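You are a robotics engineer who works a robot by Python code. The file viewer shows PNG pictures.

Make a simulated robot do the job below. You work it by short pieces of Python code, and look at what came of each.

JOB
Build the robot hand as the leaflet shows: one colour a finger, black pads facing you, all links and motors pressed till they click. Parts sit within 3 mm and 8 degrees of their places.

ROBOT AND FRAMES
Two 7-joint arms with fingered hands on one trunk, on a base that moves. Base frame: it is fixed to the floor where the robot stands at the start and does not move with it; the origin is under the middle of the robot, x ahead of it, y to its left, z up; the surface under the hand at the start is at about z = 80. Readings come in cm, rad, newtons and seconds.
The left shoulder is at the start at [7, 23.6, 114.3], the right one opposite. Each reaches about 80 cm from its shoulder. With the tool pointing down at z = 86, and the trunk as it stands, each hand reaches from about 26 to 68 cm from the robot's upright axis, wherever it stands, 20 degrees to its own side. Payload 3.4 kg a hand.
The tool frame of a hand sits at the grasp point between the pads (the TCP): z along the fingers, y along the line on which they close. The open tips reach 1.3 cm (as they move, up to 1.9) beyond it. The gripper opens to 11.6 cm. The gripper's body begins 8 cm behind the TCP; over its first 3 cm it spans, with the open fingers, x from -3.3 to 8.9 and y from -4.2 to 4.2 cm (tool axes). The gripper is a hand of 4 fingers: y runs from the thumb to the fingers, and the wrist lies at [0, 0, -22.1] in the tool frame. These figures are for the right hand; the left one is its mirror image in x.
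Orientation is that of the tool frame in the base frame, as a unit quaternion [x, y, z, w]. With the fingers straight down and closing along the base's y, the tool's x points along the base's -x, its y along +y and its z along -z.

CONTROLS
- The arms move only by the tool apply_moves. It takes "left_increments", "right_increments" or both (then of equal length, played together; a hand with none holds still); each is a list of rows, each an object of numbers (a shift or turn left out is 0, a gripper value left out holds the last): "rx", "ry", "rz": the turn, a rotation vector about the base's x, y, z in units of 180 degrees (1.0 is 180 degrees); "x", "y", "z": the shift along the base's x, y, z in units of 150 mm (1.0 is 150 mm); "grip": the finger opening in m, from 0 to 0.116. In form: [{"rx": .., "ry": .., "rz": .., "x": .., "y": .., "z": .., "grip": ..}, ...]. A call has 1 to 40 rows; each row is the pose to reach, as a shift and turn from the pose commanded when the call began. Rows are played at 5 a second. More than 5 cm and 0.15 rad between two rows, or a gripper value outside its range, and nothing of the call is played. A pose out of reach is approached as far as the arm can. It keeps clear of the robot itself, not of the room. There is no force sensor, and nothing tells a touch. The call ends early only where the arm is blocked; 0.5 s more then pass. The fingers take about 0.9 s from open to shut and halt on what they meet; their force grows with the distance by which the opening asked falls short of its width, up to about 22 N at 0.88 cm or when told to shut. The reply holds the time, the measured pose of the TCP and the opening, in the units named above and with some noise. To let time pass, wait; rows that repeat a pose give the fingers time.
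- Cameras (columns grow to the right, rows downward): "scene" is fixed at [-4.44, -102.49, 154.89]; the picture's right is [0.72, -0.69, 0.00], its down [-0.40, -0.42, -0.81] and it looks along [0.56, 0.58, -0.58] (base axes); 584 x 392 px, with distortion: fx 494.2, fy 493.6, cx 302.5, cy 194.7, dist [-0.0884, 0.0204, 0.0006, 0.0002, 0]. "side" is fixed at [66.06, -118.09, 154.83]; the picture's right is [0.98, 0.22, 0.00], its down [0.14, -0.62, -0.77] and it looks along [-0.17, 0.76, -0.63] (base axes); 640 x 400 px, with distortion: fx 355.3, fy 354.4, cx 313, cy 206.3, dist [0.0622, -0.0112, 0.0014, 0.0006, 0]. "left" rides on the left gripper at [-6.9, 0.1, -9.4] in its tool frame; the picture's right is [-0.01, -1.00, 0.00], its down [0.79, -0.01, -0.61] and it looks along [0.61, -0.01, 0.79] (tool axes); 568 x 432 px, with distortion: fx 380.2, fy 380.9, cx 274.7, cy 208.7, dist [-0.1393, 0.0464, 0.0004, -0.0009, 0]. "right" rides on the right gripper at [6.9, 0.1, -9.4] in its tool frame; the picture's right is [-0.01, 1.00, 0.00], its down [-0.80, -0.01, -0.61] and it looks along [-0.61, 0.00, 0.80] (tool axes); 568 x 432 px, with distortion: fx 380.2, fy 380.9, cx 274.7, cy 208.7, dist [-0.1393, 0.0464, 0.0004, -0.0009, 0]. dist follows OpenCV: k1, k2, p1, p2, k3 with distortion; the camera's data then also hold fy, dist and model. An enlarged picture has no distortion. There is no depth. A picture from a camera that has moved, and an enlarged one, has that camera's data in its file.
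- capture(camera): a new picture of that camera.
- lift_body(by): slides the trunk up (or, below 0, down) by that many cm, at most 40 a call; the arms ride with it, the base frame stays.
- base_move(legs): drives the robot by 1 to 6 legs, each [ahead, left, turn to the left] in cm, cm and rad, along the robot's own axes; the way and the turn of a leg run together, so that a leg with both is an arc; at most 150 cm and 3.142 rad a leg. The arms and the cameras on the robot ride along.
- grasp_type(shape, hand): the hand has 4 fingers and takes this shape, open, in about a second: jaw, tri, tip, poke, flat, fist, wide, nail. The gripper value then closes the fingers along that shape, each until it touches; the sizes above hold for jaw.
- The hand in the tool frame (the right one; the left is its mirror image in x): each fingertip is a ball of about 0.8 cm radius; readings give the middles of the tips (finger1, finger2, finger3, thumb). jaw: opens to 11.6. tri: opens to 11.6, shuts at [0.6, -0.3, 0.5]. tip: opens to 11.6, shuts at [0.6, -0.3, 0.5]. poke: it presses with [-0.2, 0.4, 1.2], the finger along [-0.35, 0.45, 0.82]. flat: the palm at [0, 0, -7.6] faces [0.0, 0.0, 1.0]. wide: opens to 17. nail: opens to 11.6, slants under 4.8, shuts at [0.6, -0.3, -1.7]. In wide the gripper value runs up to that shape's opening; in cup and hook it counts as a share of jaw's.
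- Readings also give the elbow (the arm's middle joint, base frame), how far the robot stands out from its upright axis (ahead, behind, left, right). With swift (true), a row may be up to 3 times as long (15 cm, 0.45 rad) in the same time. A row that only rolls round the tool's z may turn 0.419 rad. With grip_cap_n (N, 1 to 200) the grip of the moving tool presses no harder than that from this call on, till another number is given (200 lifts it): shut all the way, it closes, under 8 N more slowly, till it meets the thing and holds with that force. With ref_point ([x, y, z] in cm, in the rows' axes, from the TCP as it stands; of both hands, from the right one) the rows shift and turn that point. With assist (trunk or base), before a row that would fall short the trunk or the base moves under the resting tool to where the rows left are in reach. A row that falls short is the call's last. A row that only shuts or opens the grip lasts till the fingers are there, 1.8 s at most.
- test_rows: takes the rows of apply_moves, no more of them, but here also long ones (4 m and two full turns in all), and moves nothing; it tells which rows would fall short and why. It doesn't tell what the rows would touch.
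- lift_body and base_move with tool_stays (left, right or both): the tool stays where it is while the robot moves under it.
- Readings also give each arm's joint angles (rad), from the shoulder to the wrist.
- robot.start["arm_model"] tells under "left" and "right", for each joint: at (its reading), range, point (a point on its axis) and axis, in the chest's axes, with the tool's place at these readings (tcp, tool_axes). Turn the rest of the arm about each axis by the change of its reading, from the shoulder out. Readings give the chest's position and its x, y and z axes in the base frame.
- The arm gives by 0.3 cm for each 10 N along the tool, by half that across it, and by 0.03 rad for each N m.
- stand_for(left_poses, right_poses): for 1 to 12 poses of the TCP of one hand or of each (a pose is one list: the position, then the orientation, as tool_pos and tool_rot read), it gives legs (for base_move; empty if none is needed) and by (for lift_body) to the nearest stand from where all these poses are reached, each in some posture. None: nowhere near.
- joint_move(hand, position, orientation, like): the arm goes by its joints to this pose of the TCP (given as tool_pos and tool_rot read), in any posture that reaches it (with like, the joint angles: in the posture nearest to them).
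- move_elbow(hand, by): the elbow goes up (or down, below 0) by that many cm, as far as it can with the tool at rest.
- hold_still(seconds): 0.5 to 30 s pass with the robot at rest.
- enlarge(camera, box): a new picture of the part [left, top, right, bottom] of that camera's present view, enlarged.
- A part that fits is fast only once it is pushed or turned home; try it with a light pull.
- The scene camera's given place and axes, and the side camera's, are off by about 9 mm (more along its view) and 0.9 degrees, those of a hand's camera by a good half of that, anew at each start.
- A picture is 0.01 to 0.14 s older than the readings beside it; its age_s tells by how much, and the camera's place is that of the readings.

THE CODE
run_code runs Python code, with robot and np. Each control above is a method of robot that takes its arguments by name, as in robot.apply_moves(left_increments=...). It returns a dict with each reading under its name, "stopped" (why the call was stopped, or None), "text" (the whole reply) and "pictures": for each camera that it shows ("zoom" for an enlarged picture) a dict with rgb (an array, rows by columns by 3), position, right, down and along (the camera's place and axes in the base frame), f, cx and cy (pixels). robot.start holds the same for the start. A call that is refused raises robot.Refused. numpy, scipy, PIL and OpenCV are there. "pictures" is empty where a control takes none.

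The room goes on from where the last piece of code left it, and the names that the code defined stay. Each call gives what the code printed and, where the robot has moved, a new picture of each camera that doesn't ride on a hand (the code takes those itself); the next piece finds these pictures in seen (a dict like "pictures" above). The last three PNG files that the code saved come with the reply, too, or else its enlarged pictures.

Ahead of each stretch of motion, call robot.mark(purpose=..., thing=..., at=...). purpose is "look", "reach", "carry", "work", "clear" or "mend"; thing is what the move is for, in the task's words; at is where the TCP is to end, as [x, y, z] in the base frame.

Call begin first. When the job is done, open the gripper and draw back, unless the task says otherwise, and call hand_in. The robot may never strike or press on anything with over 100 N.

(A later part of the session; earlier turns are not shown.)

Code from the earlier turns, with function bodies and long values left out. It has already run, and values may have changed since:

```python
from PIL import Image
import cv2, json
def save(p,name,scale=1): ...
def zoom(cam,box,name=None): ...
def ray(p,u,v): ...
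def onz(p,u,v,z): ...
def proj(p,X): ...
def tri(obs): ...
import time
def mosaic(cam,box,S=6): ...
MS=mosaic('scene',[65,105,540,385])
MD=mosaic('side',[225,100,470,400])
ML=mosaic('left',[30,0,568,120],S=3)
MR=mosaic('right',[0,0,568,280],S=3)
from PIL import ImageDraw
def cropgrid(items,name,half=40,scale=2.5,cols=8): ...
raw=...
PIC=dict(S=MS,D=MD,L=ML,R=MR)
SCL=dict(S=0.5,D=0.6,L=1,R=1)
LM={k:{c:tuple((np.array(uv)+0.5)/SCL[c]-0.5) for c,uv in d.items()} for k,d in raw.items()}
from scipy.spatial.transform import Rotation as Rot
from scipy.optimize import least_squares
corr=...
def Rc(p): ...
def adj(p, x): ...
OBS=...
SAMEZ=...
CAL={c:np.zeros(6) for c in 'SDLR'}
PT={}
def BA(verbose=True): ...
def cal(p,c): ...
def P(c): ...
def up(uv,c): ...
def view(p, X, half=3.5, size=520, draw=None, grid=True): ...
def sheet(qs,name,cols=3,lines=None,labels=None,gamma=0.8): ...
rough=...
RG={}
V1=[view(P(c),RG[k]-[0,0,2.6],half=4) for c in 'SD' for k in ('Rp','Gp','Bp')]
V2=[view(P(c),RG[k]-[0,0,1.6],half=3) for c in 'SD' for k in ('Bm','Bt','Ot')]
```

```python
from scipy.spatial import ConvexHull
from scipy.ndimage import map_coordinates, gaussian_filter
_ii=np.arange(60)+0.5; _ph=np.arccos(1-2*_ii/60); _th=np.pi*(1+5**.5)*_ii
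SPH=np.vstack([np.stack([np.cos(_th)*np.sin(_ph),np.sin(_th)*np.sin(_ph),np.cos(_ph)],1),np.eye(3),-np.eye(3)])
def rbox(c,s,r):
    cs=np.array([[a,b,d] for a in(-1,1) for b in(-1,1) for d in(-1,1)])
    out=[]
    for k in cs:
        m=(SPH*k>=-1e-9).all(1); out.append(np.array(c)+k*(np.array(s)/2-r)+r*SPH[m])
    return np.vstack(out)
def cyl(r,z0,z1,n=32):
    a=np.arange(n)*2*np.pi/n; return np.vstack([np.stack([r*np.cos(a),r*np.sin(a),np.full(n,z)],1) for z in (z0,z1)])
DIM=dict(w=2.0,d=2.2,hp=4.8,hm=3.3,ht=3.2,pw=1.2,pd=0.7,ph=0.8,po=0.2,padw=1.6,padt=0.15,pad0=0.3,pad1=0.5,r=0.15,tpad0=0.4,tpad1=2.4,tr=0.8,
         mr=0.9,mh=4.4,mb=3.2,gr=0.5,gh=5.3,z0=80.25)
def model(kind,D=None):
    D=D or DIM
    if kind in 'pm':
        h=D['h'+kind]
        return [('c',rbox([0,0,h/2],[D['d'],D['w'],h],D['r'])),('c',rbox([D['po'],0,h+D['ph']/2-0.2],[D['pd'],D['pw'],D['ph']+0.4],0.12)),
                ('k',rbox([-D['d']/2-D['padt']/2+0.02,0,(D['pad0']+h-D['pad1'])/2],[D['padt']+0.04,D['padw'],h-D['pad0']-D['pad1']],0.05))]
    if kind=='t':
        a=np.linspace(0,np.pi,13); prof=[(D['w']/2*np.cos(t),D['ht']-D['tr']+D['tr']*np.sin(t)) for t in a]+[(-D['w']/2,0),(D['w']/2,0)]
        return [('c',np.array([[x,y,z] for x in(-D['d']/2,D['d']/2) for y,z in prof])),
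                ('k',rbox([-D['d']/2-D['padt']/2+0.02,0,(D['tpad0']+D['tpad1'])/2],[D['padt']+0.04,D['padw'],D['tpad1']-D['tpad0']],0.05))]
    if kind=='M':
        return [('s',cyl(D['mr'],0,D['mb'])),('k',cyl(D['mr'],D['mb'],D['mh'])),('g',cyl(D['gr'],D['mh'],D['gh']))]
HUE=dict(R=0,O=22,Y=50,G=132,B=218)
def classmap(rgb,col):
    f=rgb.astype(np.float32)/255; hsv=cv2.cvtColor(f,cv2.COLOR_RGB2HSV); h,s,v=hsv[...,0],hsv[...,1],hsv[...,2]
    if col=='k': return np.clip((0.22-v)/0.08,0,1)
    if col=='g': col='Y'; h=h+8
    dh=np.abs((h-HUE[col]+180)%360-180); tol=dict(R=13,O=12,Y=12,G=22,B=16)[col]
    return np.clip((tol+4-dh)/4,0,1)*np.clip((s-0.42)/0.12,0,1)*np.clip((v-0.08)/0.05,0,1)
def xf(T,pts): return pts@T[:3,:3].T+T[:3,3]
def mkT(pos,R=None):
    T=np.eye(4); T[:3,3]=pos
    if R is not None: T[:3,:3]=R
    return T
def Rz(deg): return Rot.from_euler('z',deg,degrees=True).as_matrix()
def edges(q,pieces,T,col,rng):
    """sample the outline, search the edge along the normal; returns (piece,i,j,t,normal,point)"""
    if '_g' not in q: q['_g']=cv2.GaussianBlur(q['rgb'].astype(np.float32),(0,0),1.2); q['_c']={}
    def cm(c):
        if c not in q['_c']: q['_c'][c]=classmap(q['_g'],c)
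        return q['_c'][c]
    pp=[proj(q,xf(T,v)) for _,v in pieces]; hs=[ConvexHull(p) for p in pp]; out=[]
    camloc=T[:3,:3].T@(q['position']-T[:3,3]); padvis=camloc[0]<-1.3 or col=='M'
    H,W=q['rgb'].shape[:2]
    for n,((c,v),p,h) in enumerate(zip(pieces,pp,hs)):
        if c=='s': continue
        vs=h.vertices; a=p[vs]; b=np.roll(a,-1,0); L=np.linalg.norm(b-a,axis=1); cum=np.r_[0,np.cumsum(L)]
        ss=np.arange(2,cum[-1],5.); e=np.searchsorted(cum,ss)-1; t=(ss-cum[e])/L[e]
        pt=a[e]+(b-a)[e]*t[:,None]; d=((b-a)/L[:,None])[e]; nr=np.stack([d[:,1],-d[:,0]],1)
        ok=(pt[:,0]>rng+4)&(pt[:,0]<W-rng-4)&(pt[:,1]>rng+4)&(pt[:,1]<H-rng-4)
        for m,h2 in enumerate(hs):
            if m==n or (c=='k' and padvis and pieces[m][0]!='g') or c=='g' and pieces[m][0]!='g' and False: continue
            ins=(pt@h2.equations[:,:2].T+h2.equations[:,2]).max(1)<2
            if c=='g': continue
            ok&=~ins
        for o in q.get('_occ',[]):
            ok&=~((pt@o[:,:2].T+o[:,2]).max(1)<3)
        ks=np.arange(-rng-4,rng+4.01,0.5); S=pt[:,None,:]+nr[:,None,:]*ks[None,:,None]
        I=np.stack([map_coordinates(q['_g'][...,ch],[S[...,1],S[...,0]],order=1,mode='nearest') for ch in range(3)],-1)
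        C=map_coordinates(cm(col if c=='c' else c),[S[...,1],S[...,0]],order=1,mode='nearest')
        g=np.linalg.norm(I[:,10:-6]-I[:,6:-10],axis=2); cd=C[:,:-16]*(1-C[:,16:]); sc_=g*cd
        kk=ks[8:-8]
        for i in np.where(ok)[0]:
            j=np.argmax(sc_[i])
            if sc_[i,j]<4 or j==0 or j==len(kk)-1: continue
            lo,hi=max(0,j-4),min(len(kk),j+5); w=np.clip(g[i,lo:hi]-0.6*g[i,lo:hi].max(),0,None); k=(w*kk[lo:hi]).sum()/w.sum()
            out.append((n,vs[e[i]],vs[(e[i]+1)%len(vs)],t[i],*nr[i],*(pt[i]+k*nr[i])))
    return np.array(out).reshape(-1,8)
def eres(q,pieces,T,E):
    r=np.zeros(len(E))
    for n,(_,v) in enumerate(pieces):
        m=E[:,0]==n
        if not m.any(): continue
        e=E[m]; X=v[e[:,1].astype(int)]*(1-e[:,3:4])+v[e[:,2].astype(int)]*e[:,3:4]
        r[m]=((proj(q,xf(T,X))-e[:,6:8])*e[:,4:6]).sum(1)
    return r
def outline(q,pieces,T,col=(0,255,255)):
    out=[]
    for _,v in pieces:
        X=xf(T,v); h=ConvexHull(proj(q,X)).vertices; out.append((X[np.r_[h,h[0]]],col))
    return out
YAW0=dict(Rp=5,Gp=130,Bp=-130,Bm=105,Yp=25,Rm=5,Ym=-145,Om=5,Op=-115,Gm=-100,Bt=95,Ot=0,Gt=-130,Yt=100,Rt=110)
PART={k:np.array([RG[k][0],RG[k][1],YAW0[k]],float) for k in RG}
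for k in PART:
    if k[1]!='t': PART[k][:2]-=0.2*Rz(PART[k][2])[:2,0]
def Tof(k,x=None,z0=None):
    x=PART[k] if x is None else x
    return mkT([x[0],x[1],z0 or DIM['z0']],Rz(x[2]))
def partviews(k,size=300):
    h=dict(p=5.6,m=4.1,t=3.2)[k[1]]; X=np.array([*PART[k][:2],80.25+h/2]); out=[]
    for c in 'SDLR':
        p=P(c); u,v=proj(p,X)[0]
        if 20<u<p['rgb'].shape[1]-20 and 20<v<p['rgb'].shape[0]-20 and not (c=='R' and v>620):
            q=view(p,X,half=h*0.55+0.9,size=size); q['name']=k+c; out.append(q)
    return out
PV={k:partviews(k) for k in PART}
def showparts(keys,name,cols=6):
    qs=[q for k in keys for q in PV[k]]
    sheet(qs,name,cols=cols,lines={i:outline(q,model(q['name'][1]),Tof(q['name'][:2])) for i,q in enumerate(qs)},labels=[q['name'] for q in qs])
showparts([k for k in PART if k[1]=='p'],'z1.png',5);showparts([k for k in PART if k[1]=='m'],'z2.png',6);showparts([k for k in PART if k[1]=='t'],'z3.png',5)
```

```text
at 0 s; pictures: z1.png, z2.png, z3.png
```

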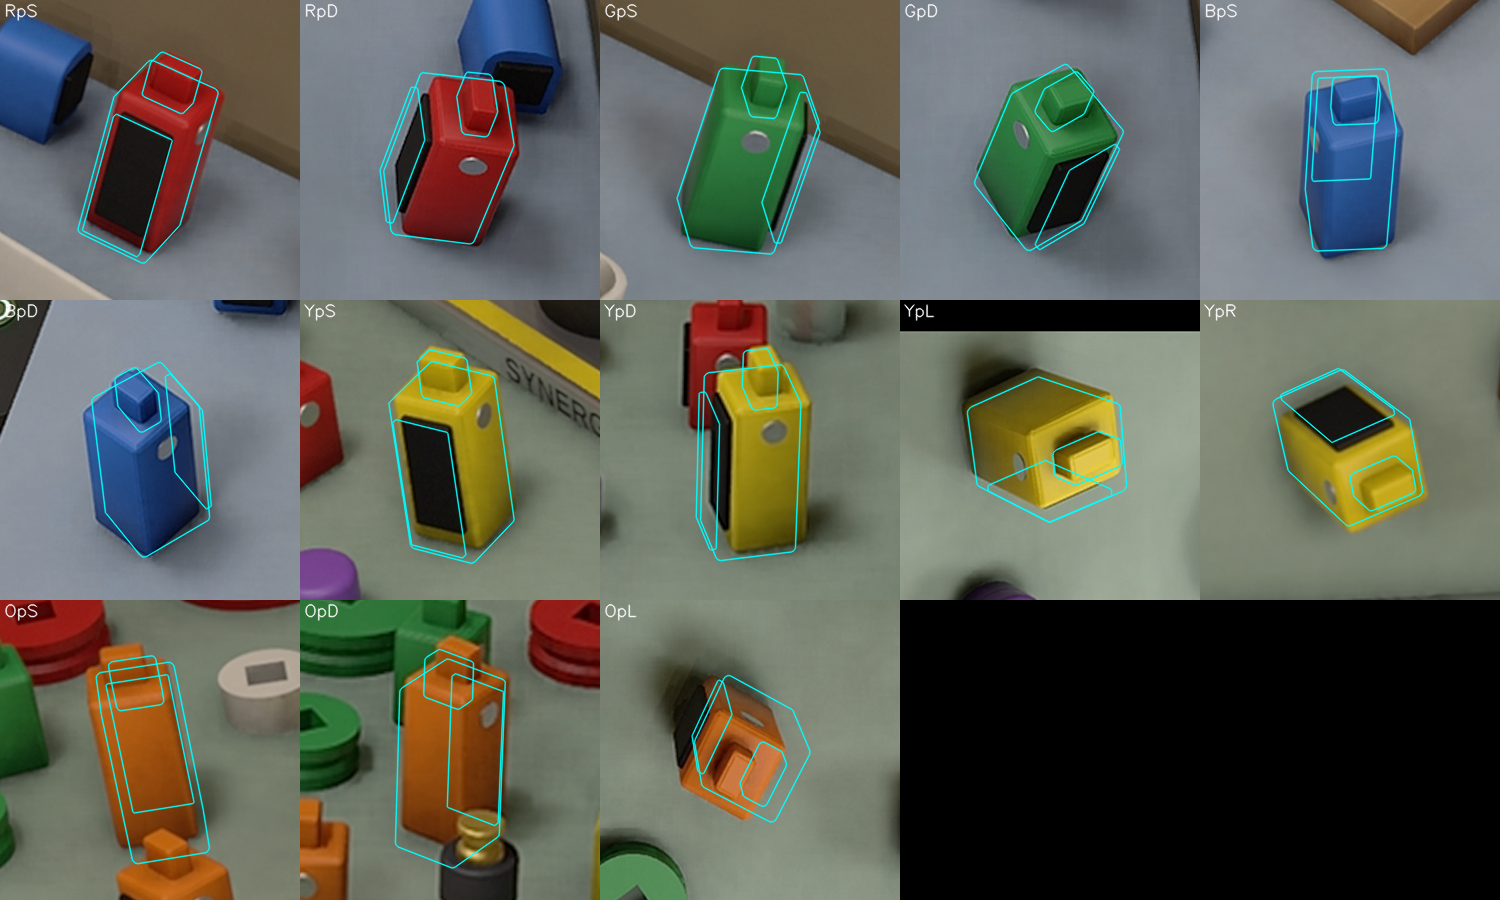

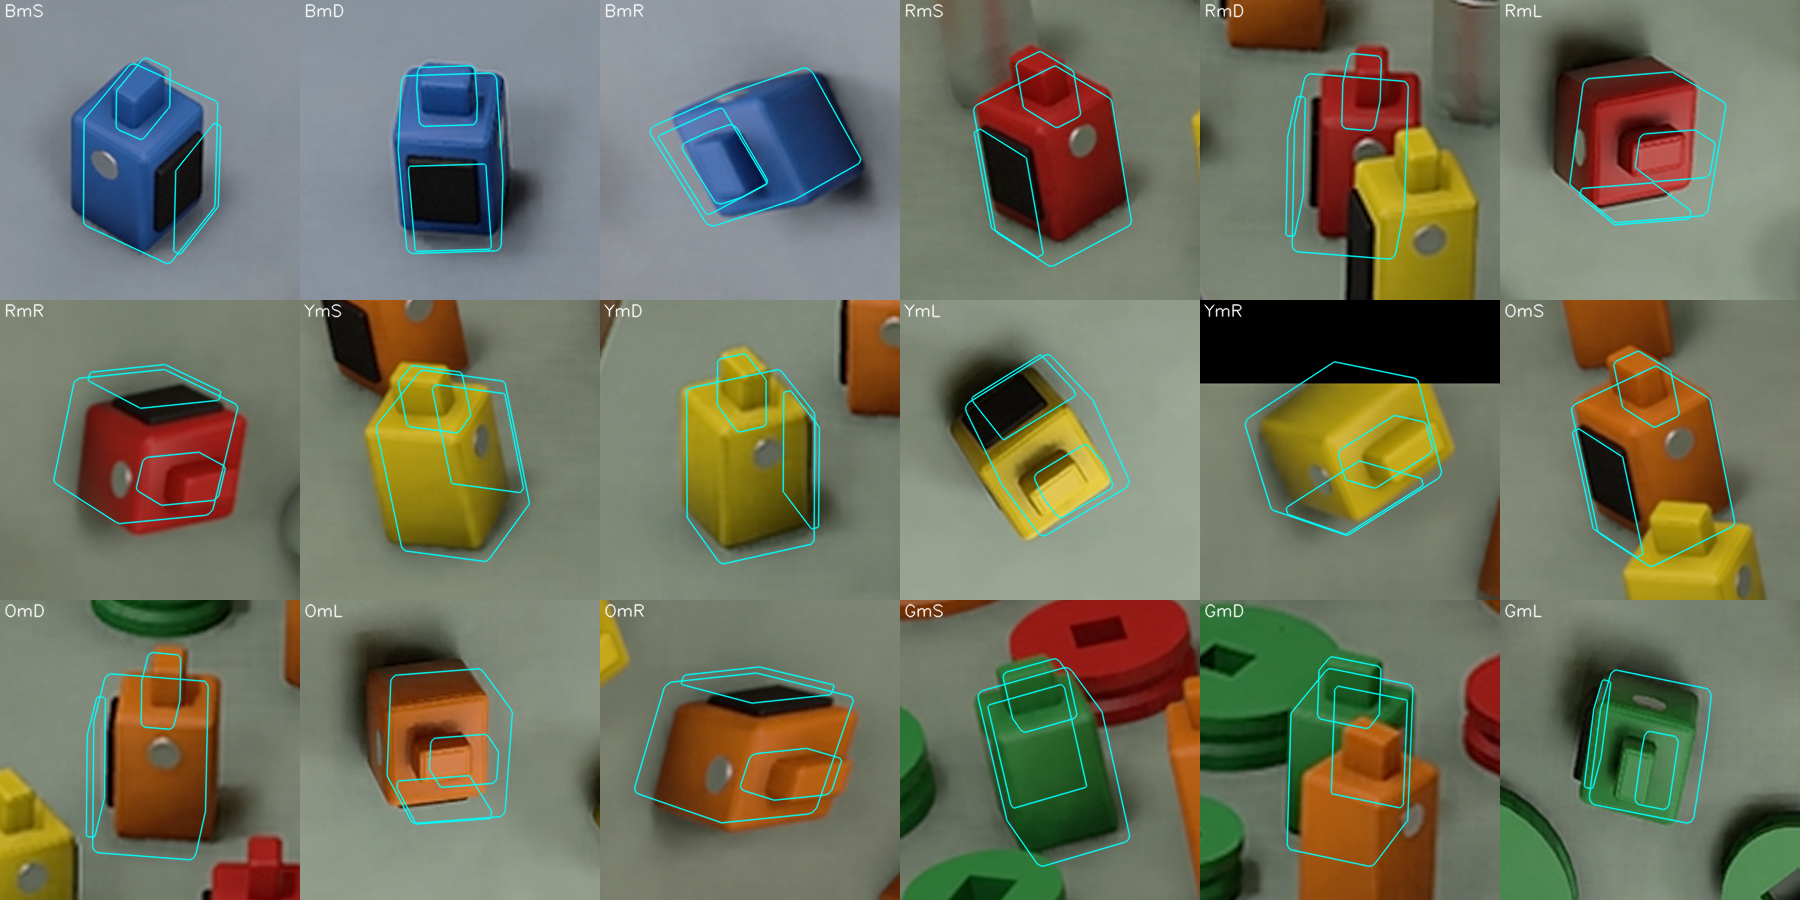

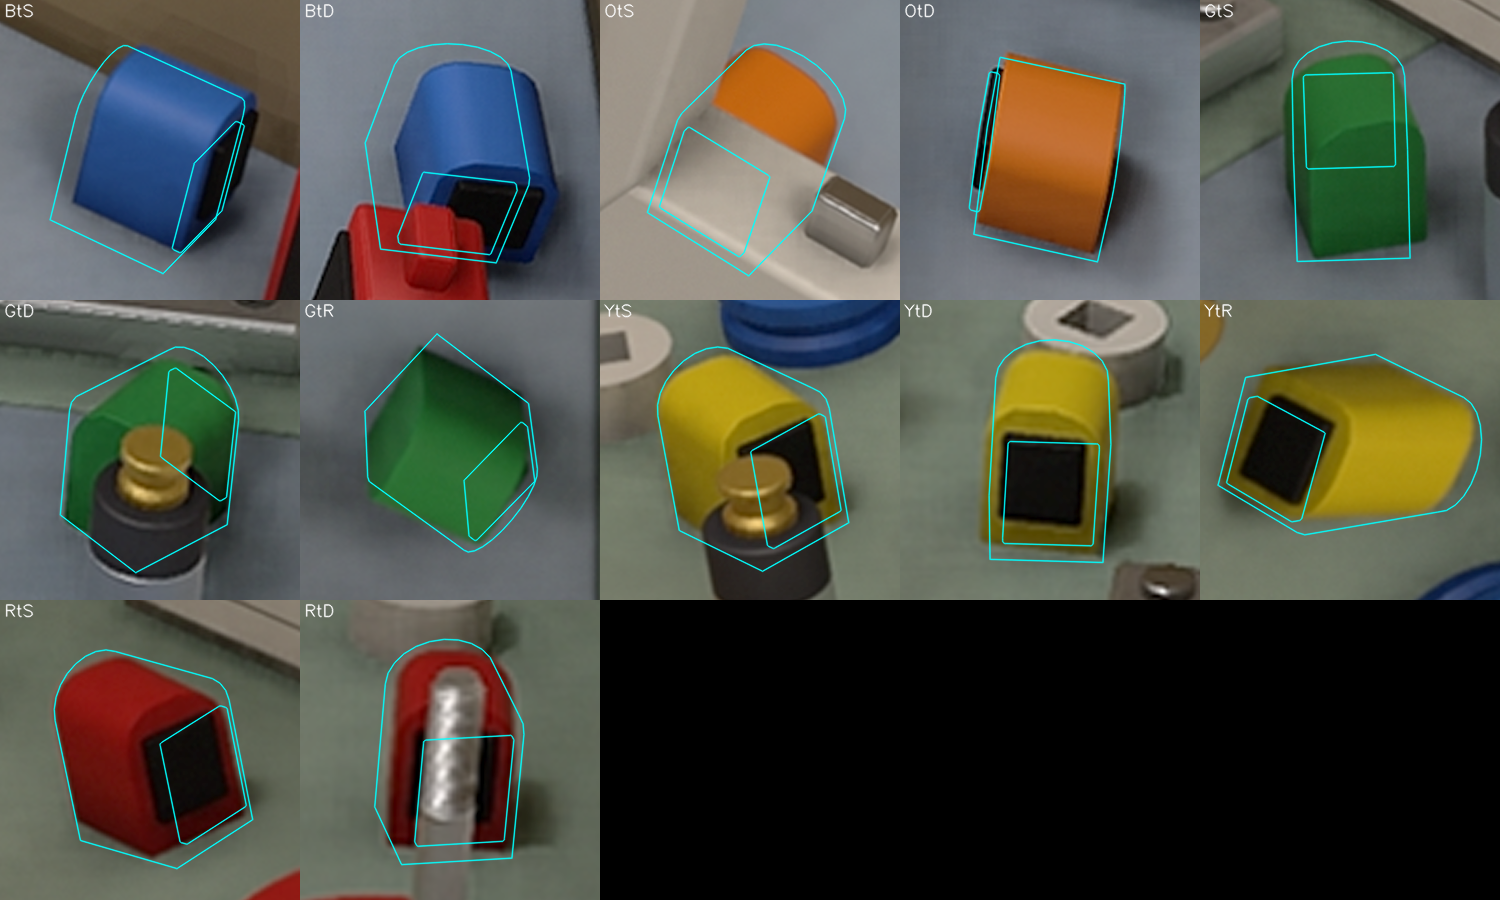

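```python
DIM.update(z0=80.55,w=2.0,d=2.0,hp=4.5,hm=3.0,ht=2.8,tpad1=2.0,tr=0.7)
PART['Bp'][2]=-145; PART['Gt'][2]=-120; PART['Gp'][2]=122
def fitall(free,rngs,keys=None):
    keys=keys or list(PART)
    for rng in rngs:
        Es={q['name']:edges(q,model(k[1]),Tof(k),k[0],rng) for k in keys for q in PV[k]}
        def res(x):
            D=dict(DIM); D.update(zip(free,x[:len(free)])); ms={t:model(t,D) for t in 'pmt'}; pp=x[len(free):].reshape(-1,3)
            return np.concatenate([eres(q,ms[k[1]],Tof(k,pp[i],D['z0']),Es[q['name']]) for i,k in enumerate(keys) for q in PV[k]]+[(x[:len(free)]-[DIM[f] for f in free])*3])
        s=least_squares(res,np.r_[[DIM[f] for f in free],np.concatenate([PART[k] for k in keys])],loss='soft_l1',f_scale=1.0,x_scale='jac',max_nfev=8)
        DIM.update(zip(free,s.x[:len(free)]))
        for i,k in enumerate(keys): PART[k]=s.x[len(free):].reshape(-1,3)[i].copy()
        print(rng,np.median(np.abs(s.fun)))
t=time.time()
fitall([],[25,18])
fitall(['w','d','hp','hm','ht','pw','pd','ph','po','padw','padt','pad0','pad1','tpad0','tpad1','tr','z0'],[14,8,5])
print({k:round(float(v),3) for k,v in DIM.items()},time.time()-t)
for k in PART: print(k,PART[k])
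showparts([k for k in PART if k[1]=='p'],'z1.png',5);showparts([k for k in PART if k[1]=='m'],'z2.png',6);showparts([k for k in PART if k[1]=='t'],'z3.png',5)
```

```text
25 3.1536573950560394
18 2.675873848985213
14 1.11884116290104
8 0.6807623841917734
5 0.6289957398247061
{'w': 2.061, 'd': 2.093, 'hp': 4.561, 'hm': 2.953, 'ht': 2.809, 'pw': 1.081, 'pd': 0.684, 'ph': 0.933, 'po': 0.01, 'padw': 1.465, 'padt': 0.176, 'pad0': 0.613, 'pad1': 0.503, 'r': 0.15, 'tpad0': 0.611, 'tpad1': 2.273, 'tr': 0.758, 'mr': 0.9, 'mh': 4.4, 'mb': 3.2, 'gr': 0.5, 'gh': 5.3, 'z0': 80.396} 22.08815026283264
Rp [ 82.6  -68.09   1.93]
Gp [ 82.6  -75.4  117.12]
Bp [  42.02  -63.65 -144.49]
Bm [ 42.54 -54.79  97.33]
Yp [ 46.36 -10.42  26.65]
Rm [44.36 -4.98 11.05]
Ym [  38.81   -3.63 -139.94]
Om [40.93  1.96  7.45]
Op [  43.62    8.48 -116.63]
Gm [  42.19   14.22 -103.67]
Bt [ 84.44 -63.52  95.93]
Ot [ 68.33 -79.7   -2.25]
Gt [  58.63  -27.53 -117.29]
Yt [48.94  6.35 91.42]
Rt [53.01 27.44 97.97]
at 0 s; pictures: z1.png, z2.png, z3.png
```

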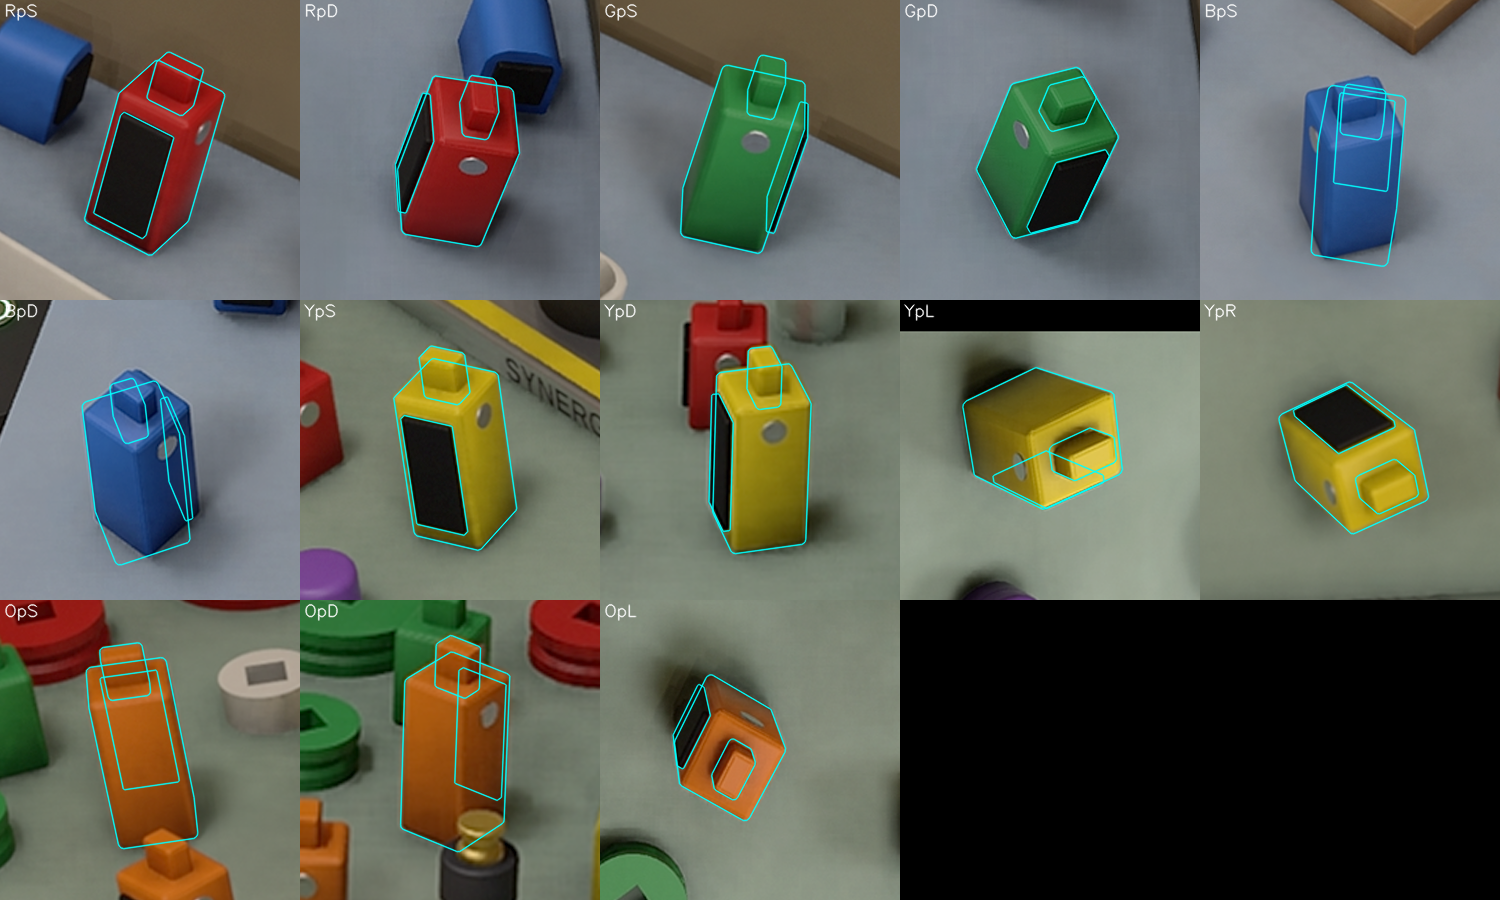

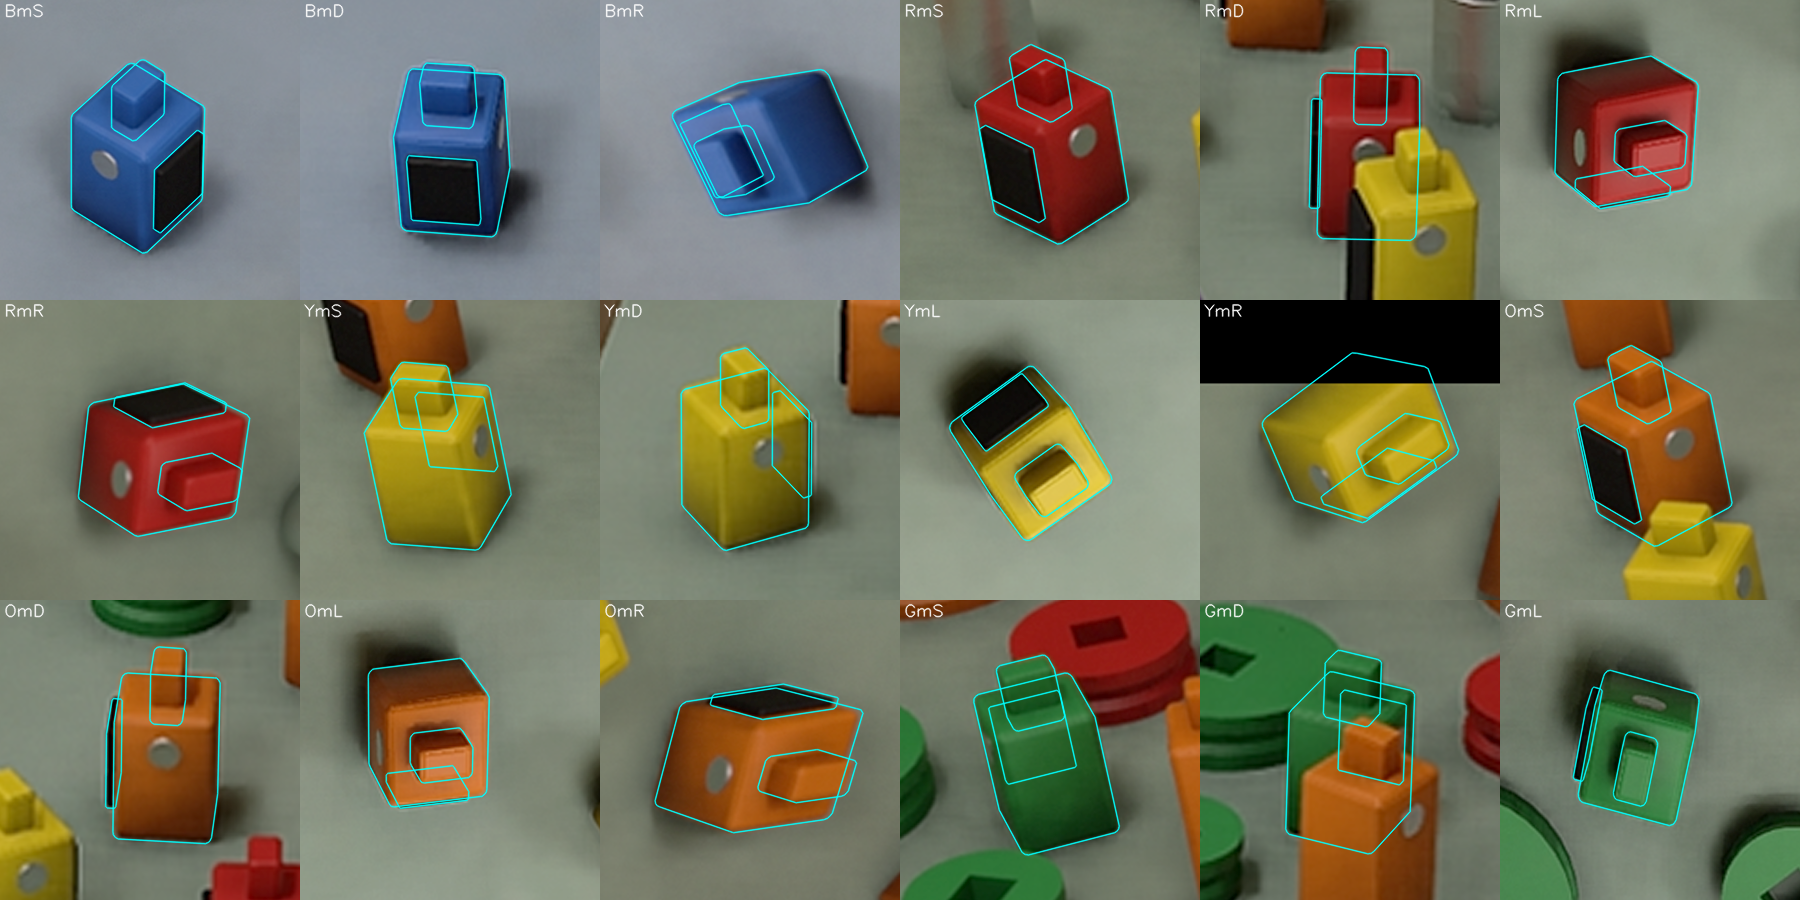

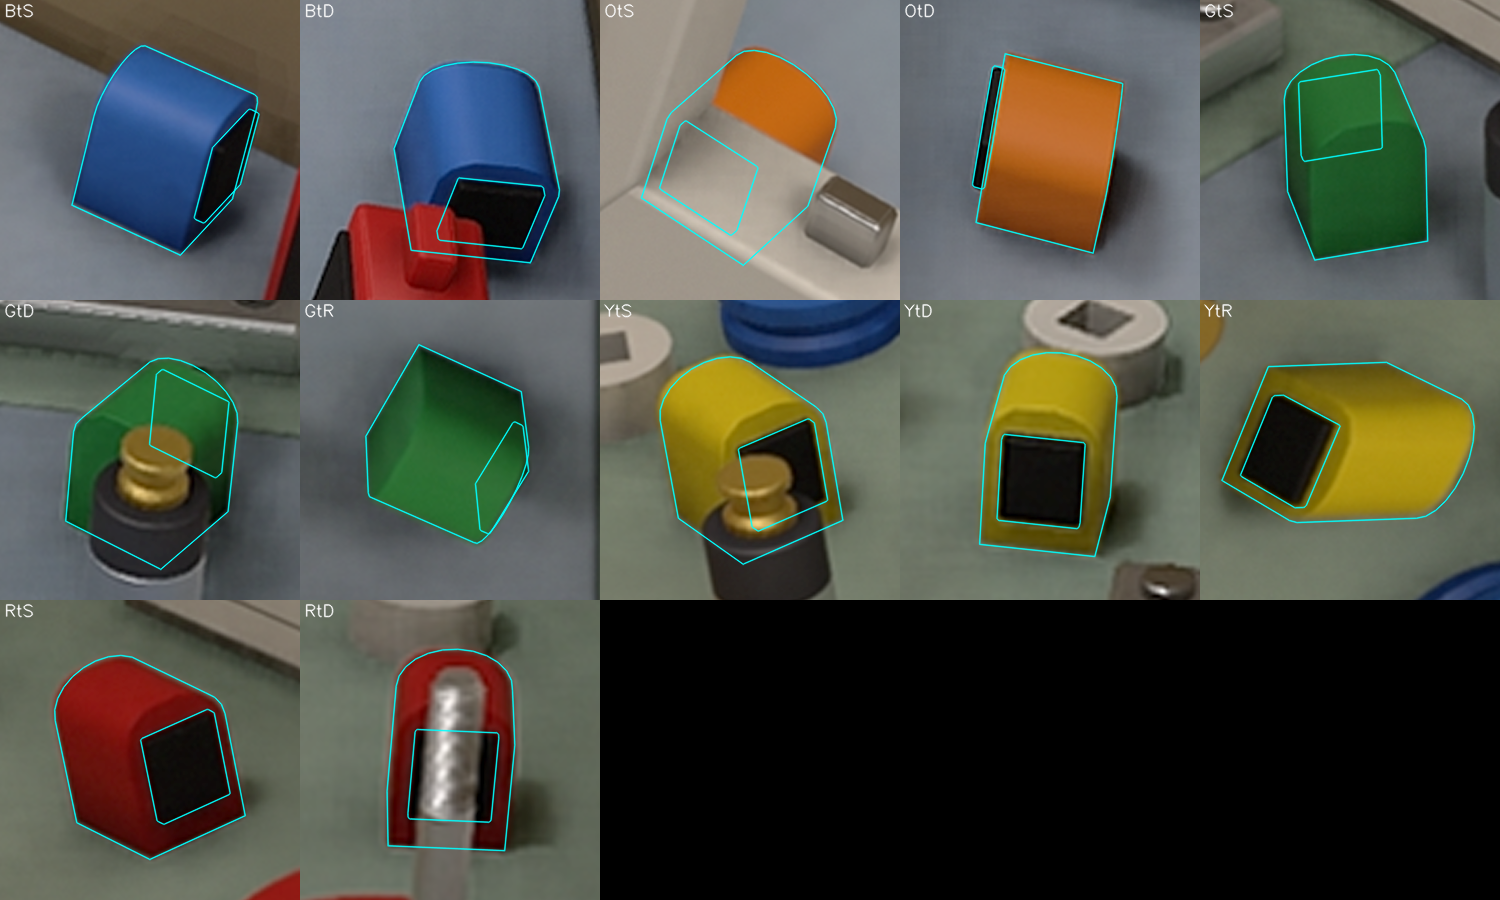

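```python
PART['Bp']=np.array([42.15,-63.2,-118.])
fitall([],[14,8,5],['Bp'])
fitall(['w','d','hp','hm','ht','pw','pd','ph','padw','padt','pad0','pad1','tpad0','tpad1','tr','z0'],[5,4])
print({k:round(float(v),3) for k,v in DIM.items()}); print(PART['Bp'])
DIM.update(gh=85.65-DIM['z0'],mh=4.3,mb=3.2,mr=0.9,gr=0.54)
qs=[view(P(c),PT[k]-[0,0,2.6],half=3.4,size=400) for k,cs in (('M4','SDR'),('M3','SD'),('M1','L')) for c in cs]
ks=['M4']*3+['M3']*2+['M1']
ls={i:outline(q,model('M'),mkT([*PT[ks[i]][:2],DIM['z0']])) for i,q in enumerate(qs)}
qs+= [view(P('S'),PART['Bp'][:2].tolist()+[83],half=3.4,size=400),view(P('D'),PART['Bp'][:2].tolist()+[83],half=3.4,size=400)]
for i in (6,7): ls[i]=outline(qs[i],model('p'),Tof('Bp'))
sheet(qs,'z1.png',cols=4,lines=ls)
# leaflet
LS=mosaic('scene',[135,15,275,165]); LD=mosaic('side',[362,55,440,165])
save(LS,'z2.png',1.3); save(LD,'z3.png',1.3)
```

```text
14 0.34885972733548265
8 0.28278873504010427
5 0.2820122660746167
5 0.5993542363408856
4 0.5742432802678078
{'w': 2.062, 'd': 2.092, 'hp': 4.561, 'hm': 2.956, 'ht': 2.806, 'pw': 1.084, 'pd': 0.683, 'ph': 0.932, 'po': 0.01, 'padw': 1.465, 'padt': 0.178, 'pad0': 0.616, 'pad1': 0.504, 'r': 0.15, 'tpad0': 0.603, 'tpad1': 2.281, 'tr': 0.738, 'mr': 0.9, 'mh': 4.4, 'mb': 3.2, 'gr': 0.5, 'gh': 5.3, 'z0': 80.394}
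[  42.07  -63.31 -116.81]
at 0 s; pictures: z1.png, z2.png, z3.png
```

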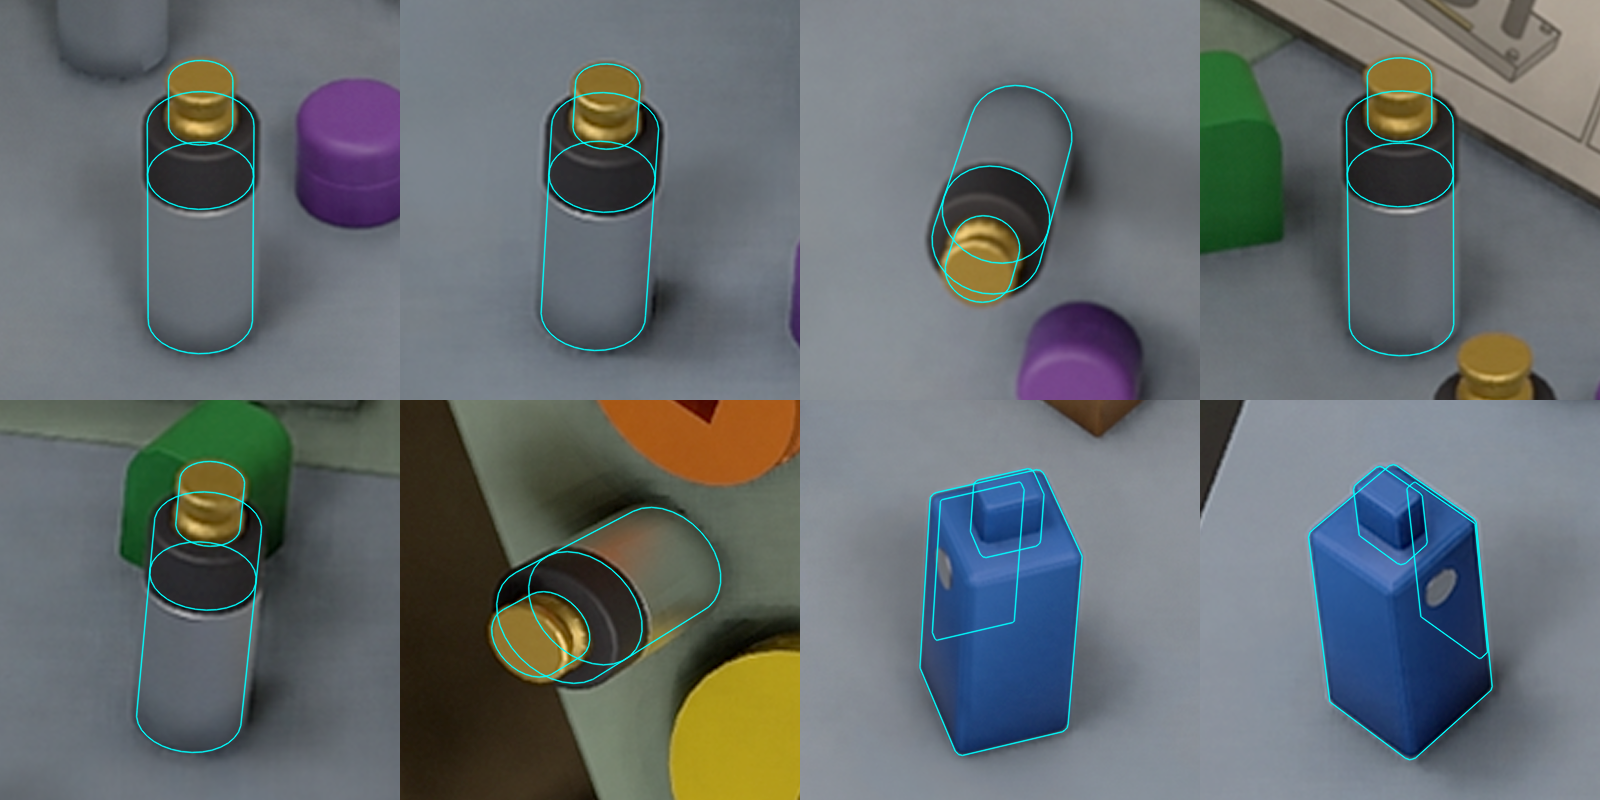

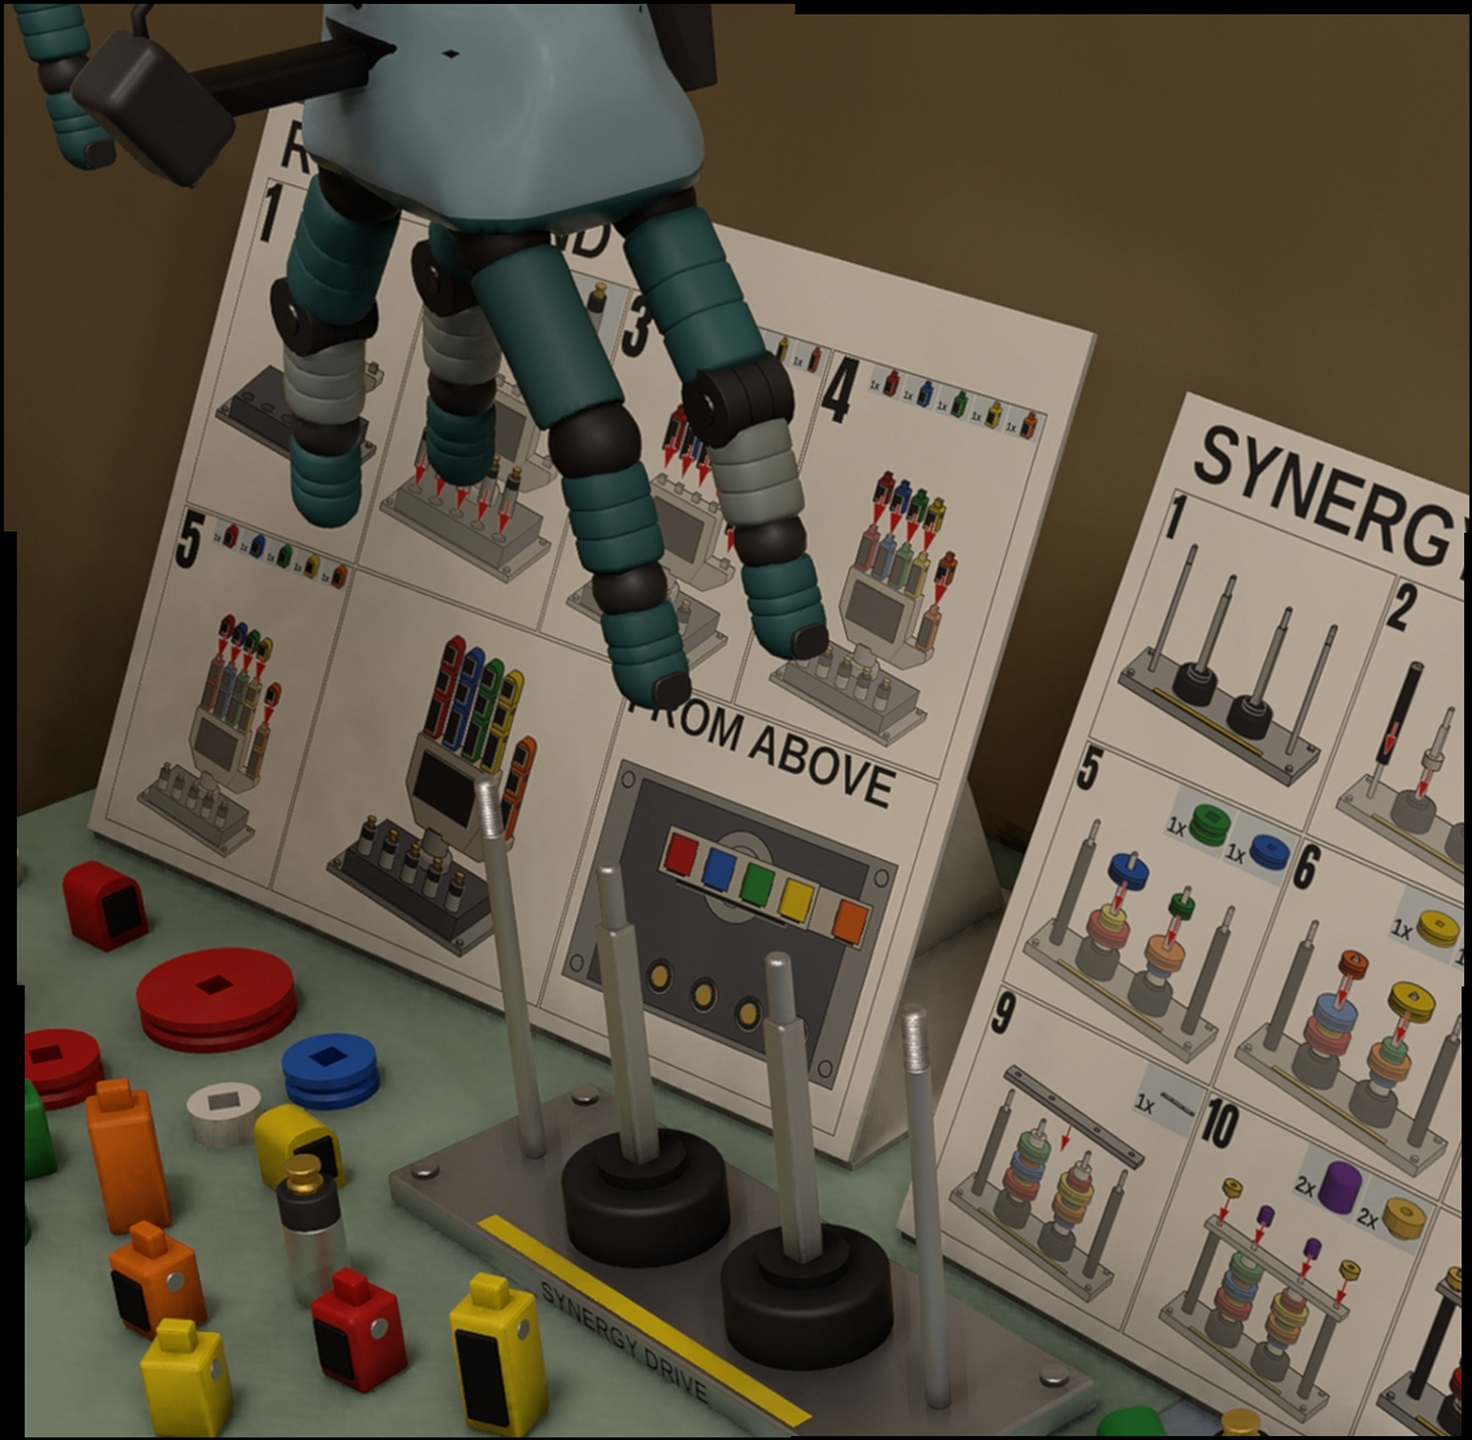

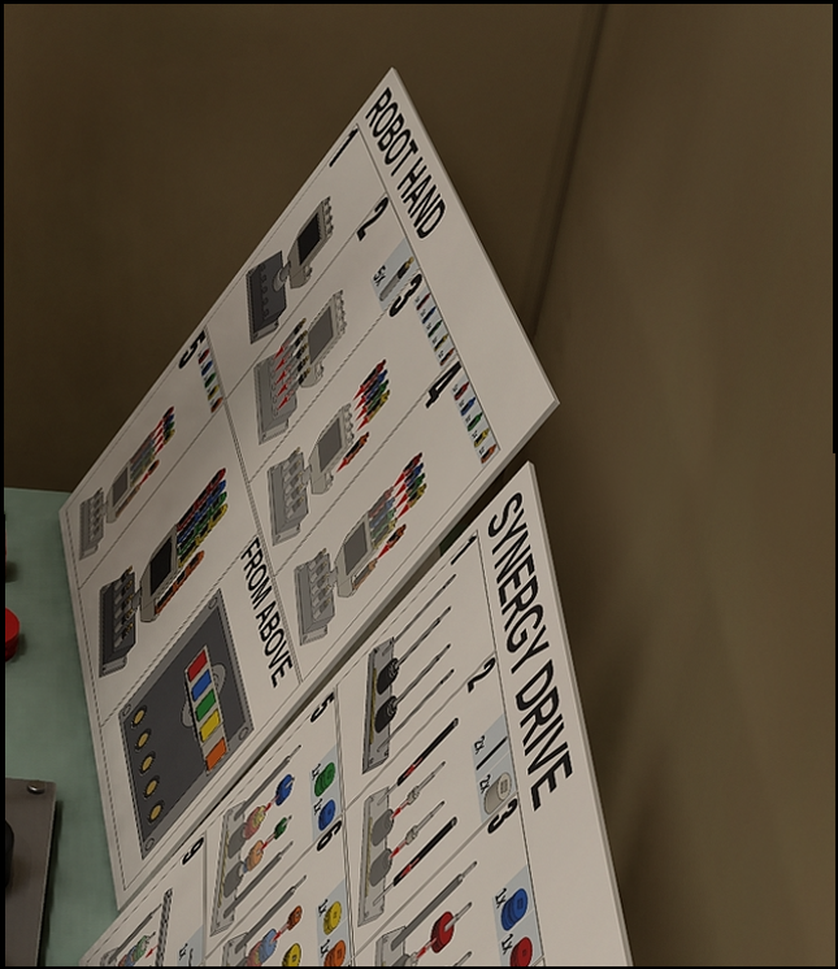

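```python
BS=mosaic('scene',[0,220,380,392],S=3); BD=mosaic('side',[150,100,330,400],S=3)
save(BS,'z1.png'); save(BD,'z2.png')
print({k:v for k,v in BS.items() if k!='rgb'},BS['rgb'].shape,BD['rgb'].shape)
```

```text
{'position': array([  -4.44, -102.49,  154.89]), 'right': array([ 0.72, -0.69,  0.  ]), 'down': array([-0.4 , -0.42, -0.81]), 'along': array([ 0.56,  0.58, -0.58]), 'f': 1482.6, 'cx': np.float64(949.8524713182767), 'cy': np.float64(-73.95997706422017)} (545, 1680, 3) (889, 643, 3)
at 0 s; pictures: z1.png, z2.png
```

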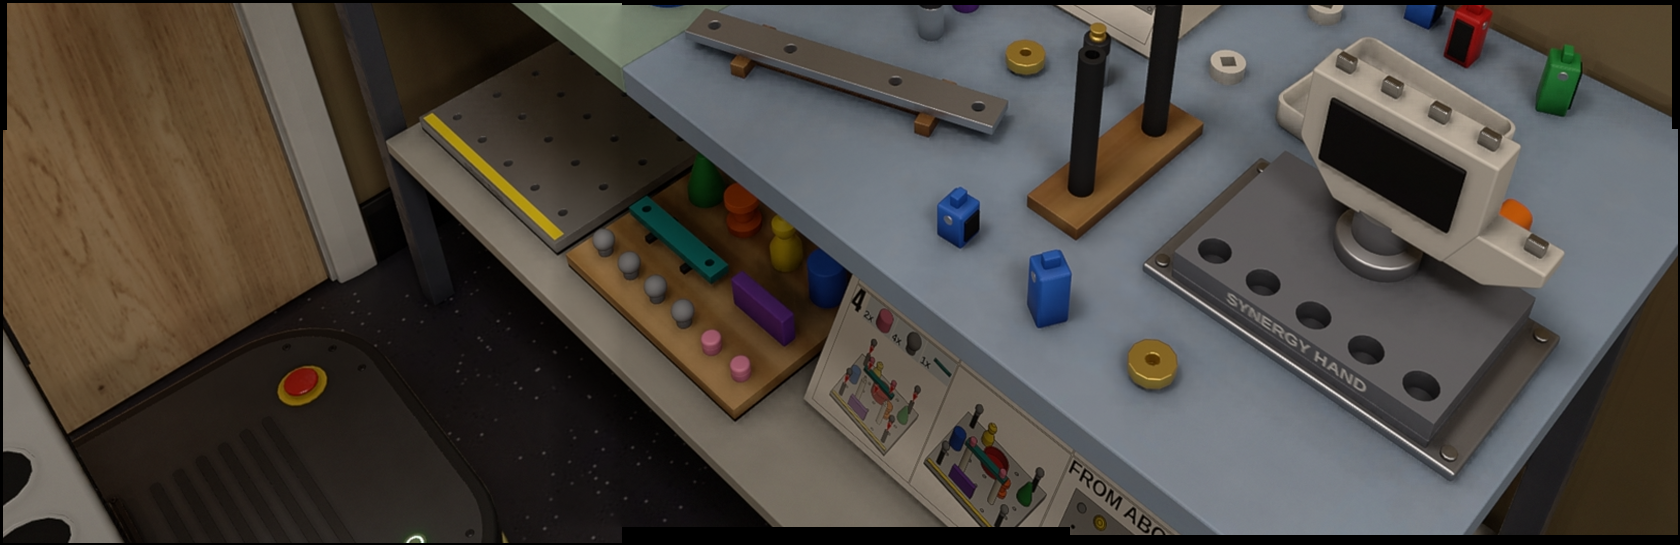

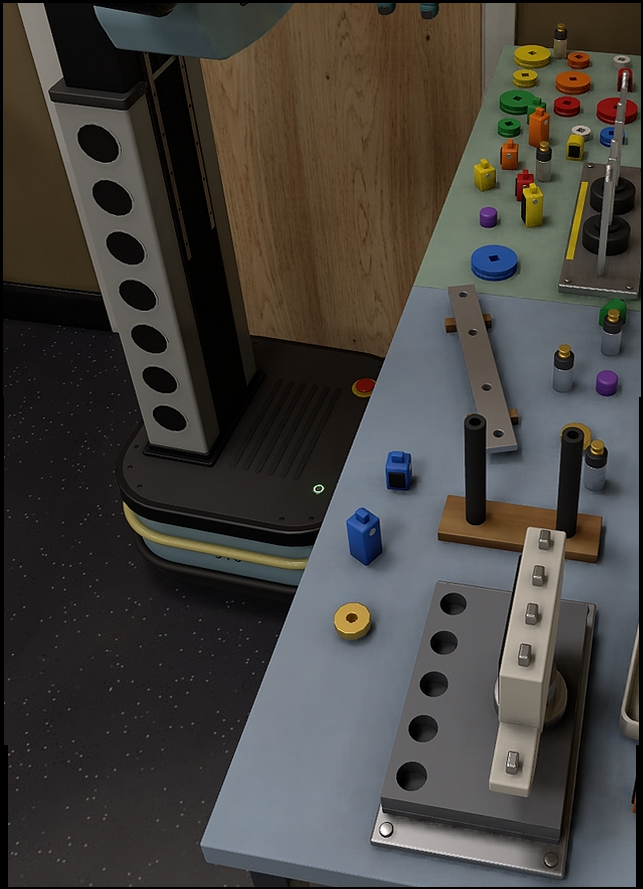

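```python
bs=cal(BS,'S'); bd=cal(BD,'D')
print('estop',tri([(bs,301,380),(bd,365,385)])); print('ring',tri([(bs,414,542),(bd,318,488)]))
zb=tri([(bs,301,380),(bd,365,385)])[0][2]-1.5
print('base edge',[onz(bs,*uv,zb) for uv in ((72,440),(290,332),(345,335),(380,365),(440,435),(490,495),(500,530))])
print('leg foot',onz(bs,433,308,0),onz(bs,453,298,0),'door',onz(bs,340,283,0),onz(bs,376,265,0),onz(bs,72,432,0),onz(bs,330,278,0))
foot=onz(bs,433,308,0)
for z in (20,25,30,35,40): print(z,onz(bs,388,143,z),onz(bs,833,526,z))
for n,uv in dict(fl=(25,121),split=(415,423),f2=(1110,888),br=(1533,509),r2=(1285,850),b2=(1017,247)).items(): print(n,onz(P('S'),*up(uv,'S'),80.4))
print('fr',onz(P('D'),*up((5,1022),'D'),80.4),onz(P('D'),*up((858,1060),'D'),80.4),onz(P('D'),*up((800,620),'D'),80.4))
ls_=cal(LS,'S'); ld_=cal(LD,'D')
f=lambda uv:tuple(np.array(uv)/1.3)
print('leaflet1 top right',tri([(ls_,*f((1093,333))),(ld_,*f((555,403)))]),'bottom left',tri([(ls_,*f((90,830))),(ld_,*f((60,512)))]),'br',onz(ls_,*f((848,1165)),80.6))
print('leaflet2 top left',tri([(ls_,*f((1187,393))),(ld_,*f((527,462)))]),'top right',tri([(P('S'),*up((1098,36),'S')),(P('D'),*up((791,353),'D'))]),'br',tri([(P('S'),*up((938,409),'S')),(P('D'),*up((505,600),'D'))]),'bl',onz(ls_,*f((900,1225)),80.6))
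print('rod4 top',tri([(ls_,*f((913,1012))),(P('R'),1176,678)]),'rod3 top',tri([(ls_,*f((778,958))),(P('R'),1359,654)]))
for uv in ((536,1152),(938,1405)): print('rod foot',onz(ls_,*f(uv),81.4))
print('tray',[onz(P('D'),*up(uv,'D'),82.6) for uv in ((515,702),(670,735),(655,908),(480,865))])
for h in ('left','right'):
    m=robot.start['arm_model'][h]; p=np.array(m['point']); print(np.linalg.norm(np.diff(p,axis=0),axis=1))
```

```text
estop (array([13.61, 11.83, 25.99]), [0.07, 0.07])
ring (array([ 13.56, -12.43,  25.57]), [0.06, 0.06])
base edge [array([-5.92, 21.93, 24.49]), array([15.63, 19.99, 24.49]), array([19.76, 15.6 , 24.49]), array([20.7 ,  9.41, 24.49]), array([21.17, -2.64, 24.49]), array([ 21.44, -12.08,  24.49]), array([ 20.26, -16.04,  24.49])]
leg foot [34.53 34.12  0.  ] [37.22 33.84  0.  ] door [27.58 46.25  0.  ] [32.45 45.9   0.  ] [-5.85 46.48  0.  ] [27.   47.96  0.  ]
20 [38.03 44.43 20.  ] [ 45.27 -35.13  20.  ]
25 [36.46 38.97 25.  ] [ 43.43 -37.63  25.  ]
30 [34.89 33.52 30.  ] [ 41.59 -40.13  30.  ]
35 [33.32 28.07 35.  ] [ 39.75 -42.63  35.  ]
40 [31.75 22.61 40.  ] [ 37.91 -45.12  40.  ]
fl [32.43 37.23 80.4 ]
split [ 35.64 -26.22  80.4 ]
f2 [ 42.13 -83.84  80.4 ]
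br [ 88.06 -87.27  80.4 ]
r2 [ 51.18 -89.18  80.4 ]
b2 [ 86.99 -42.54  80.4 ]
fr [ 40.57 -89.56  80.4 ] [ 87.8  -80.88  80.4 ] [ 86.58 -48.84  80.4 ]
leaflet1 top right (array([ 78.43,  -3.35, 106.71]), [0.08, 0.08]) bottom left (array([56.49, 35.28, 80.82]), [0.06, 0.06]) br [63.74 -5.86 80.6 ]
leaflet2 top left (array([ 77.14,  -9.63, 106.78]), [0.02, 0.02]) top right (array([ 79.82, -51.39, 106.59]), [0.02, 0.02]) br (array([ 64.86, -52.28,  81.01]), [0.07, 0.07]) bl [ 62.68 -10.21  80.6 ]
rod4 top (array([ 56.26, -20.54,  96.11]), [0.05, 0.05]) rod3 top (array([ 55.94, -14.04,  95.35]), [0.01, 0.01])
rod foot [55.4   1.28 81.4 ]
rod foot [ 56.27 -20.42  81.4 ]
tray [array([ 66.53, -62.7 ,  82.6 ]), array([ 76.89, -63.05,  82.6 ]), array([ 76.2 , -75.62,  82.6 ]), array([ 65.73, -75.2 ,  82.6 ])]
[ 6.69  8.21 19.36 10.13 20.63  5.5 ]
[ 6.69  8.21 19.36 10.12 20.64  5.5 ]
at 0 s; pictures: none, as the robot has not moved
```

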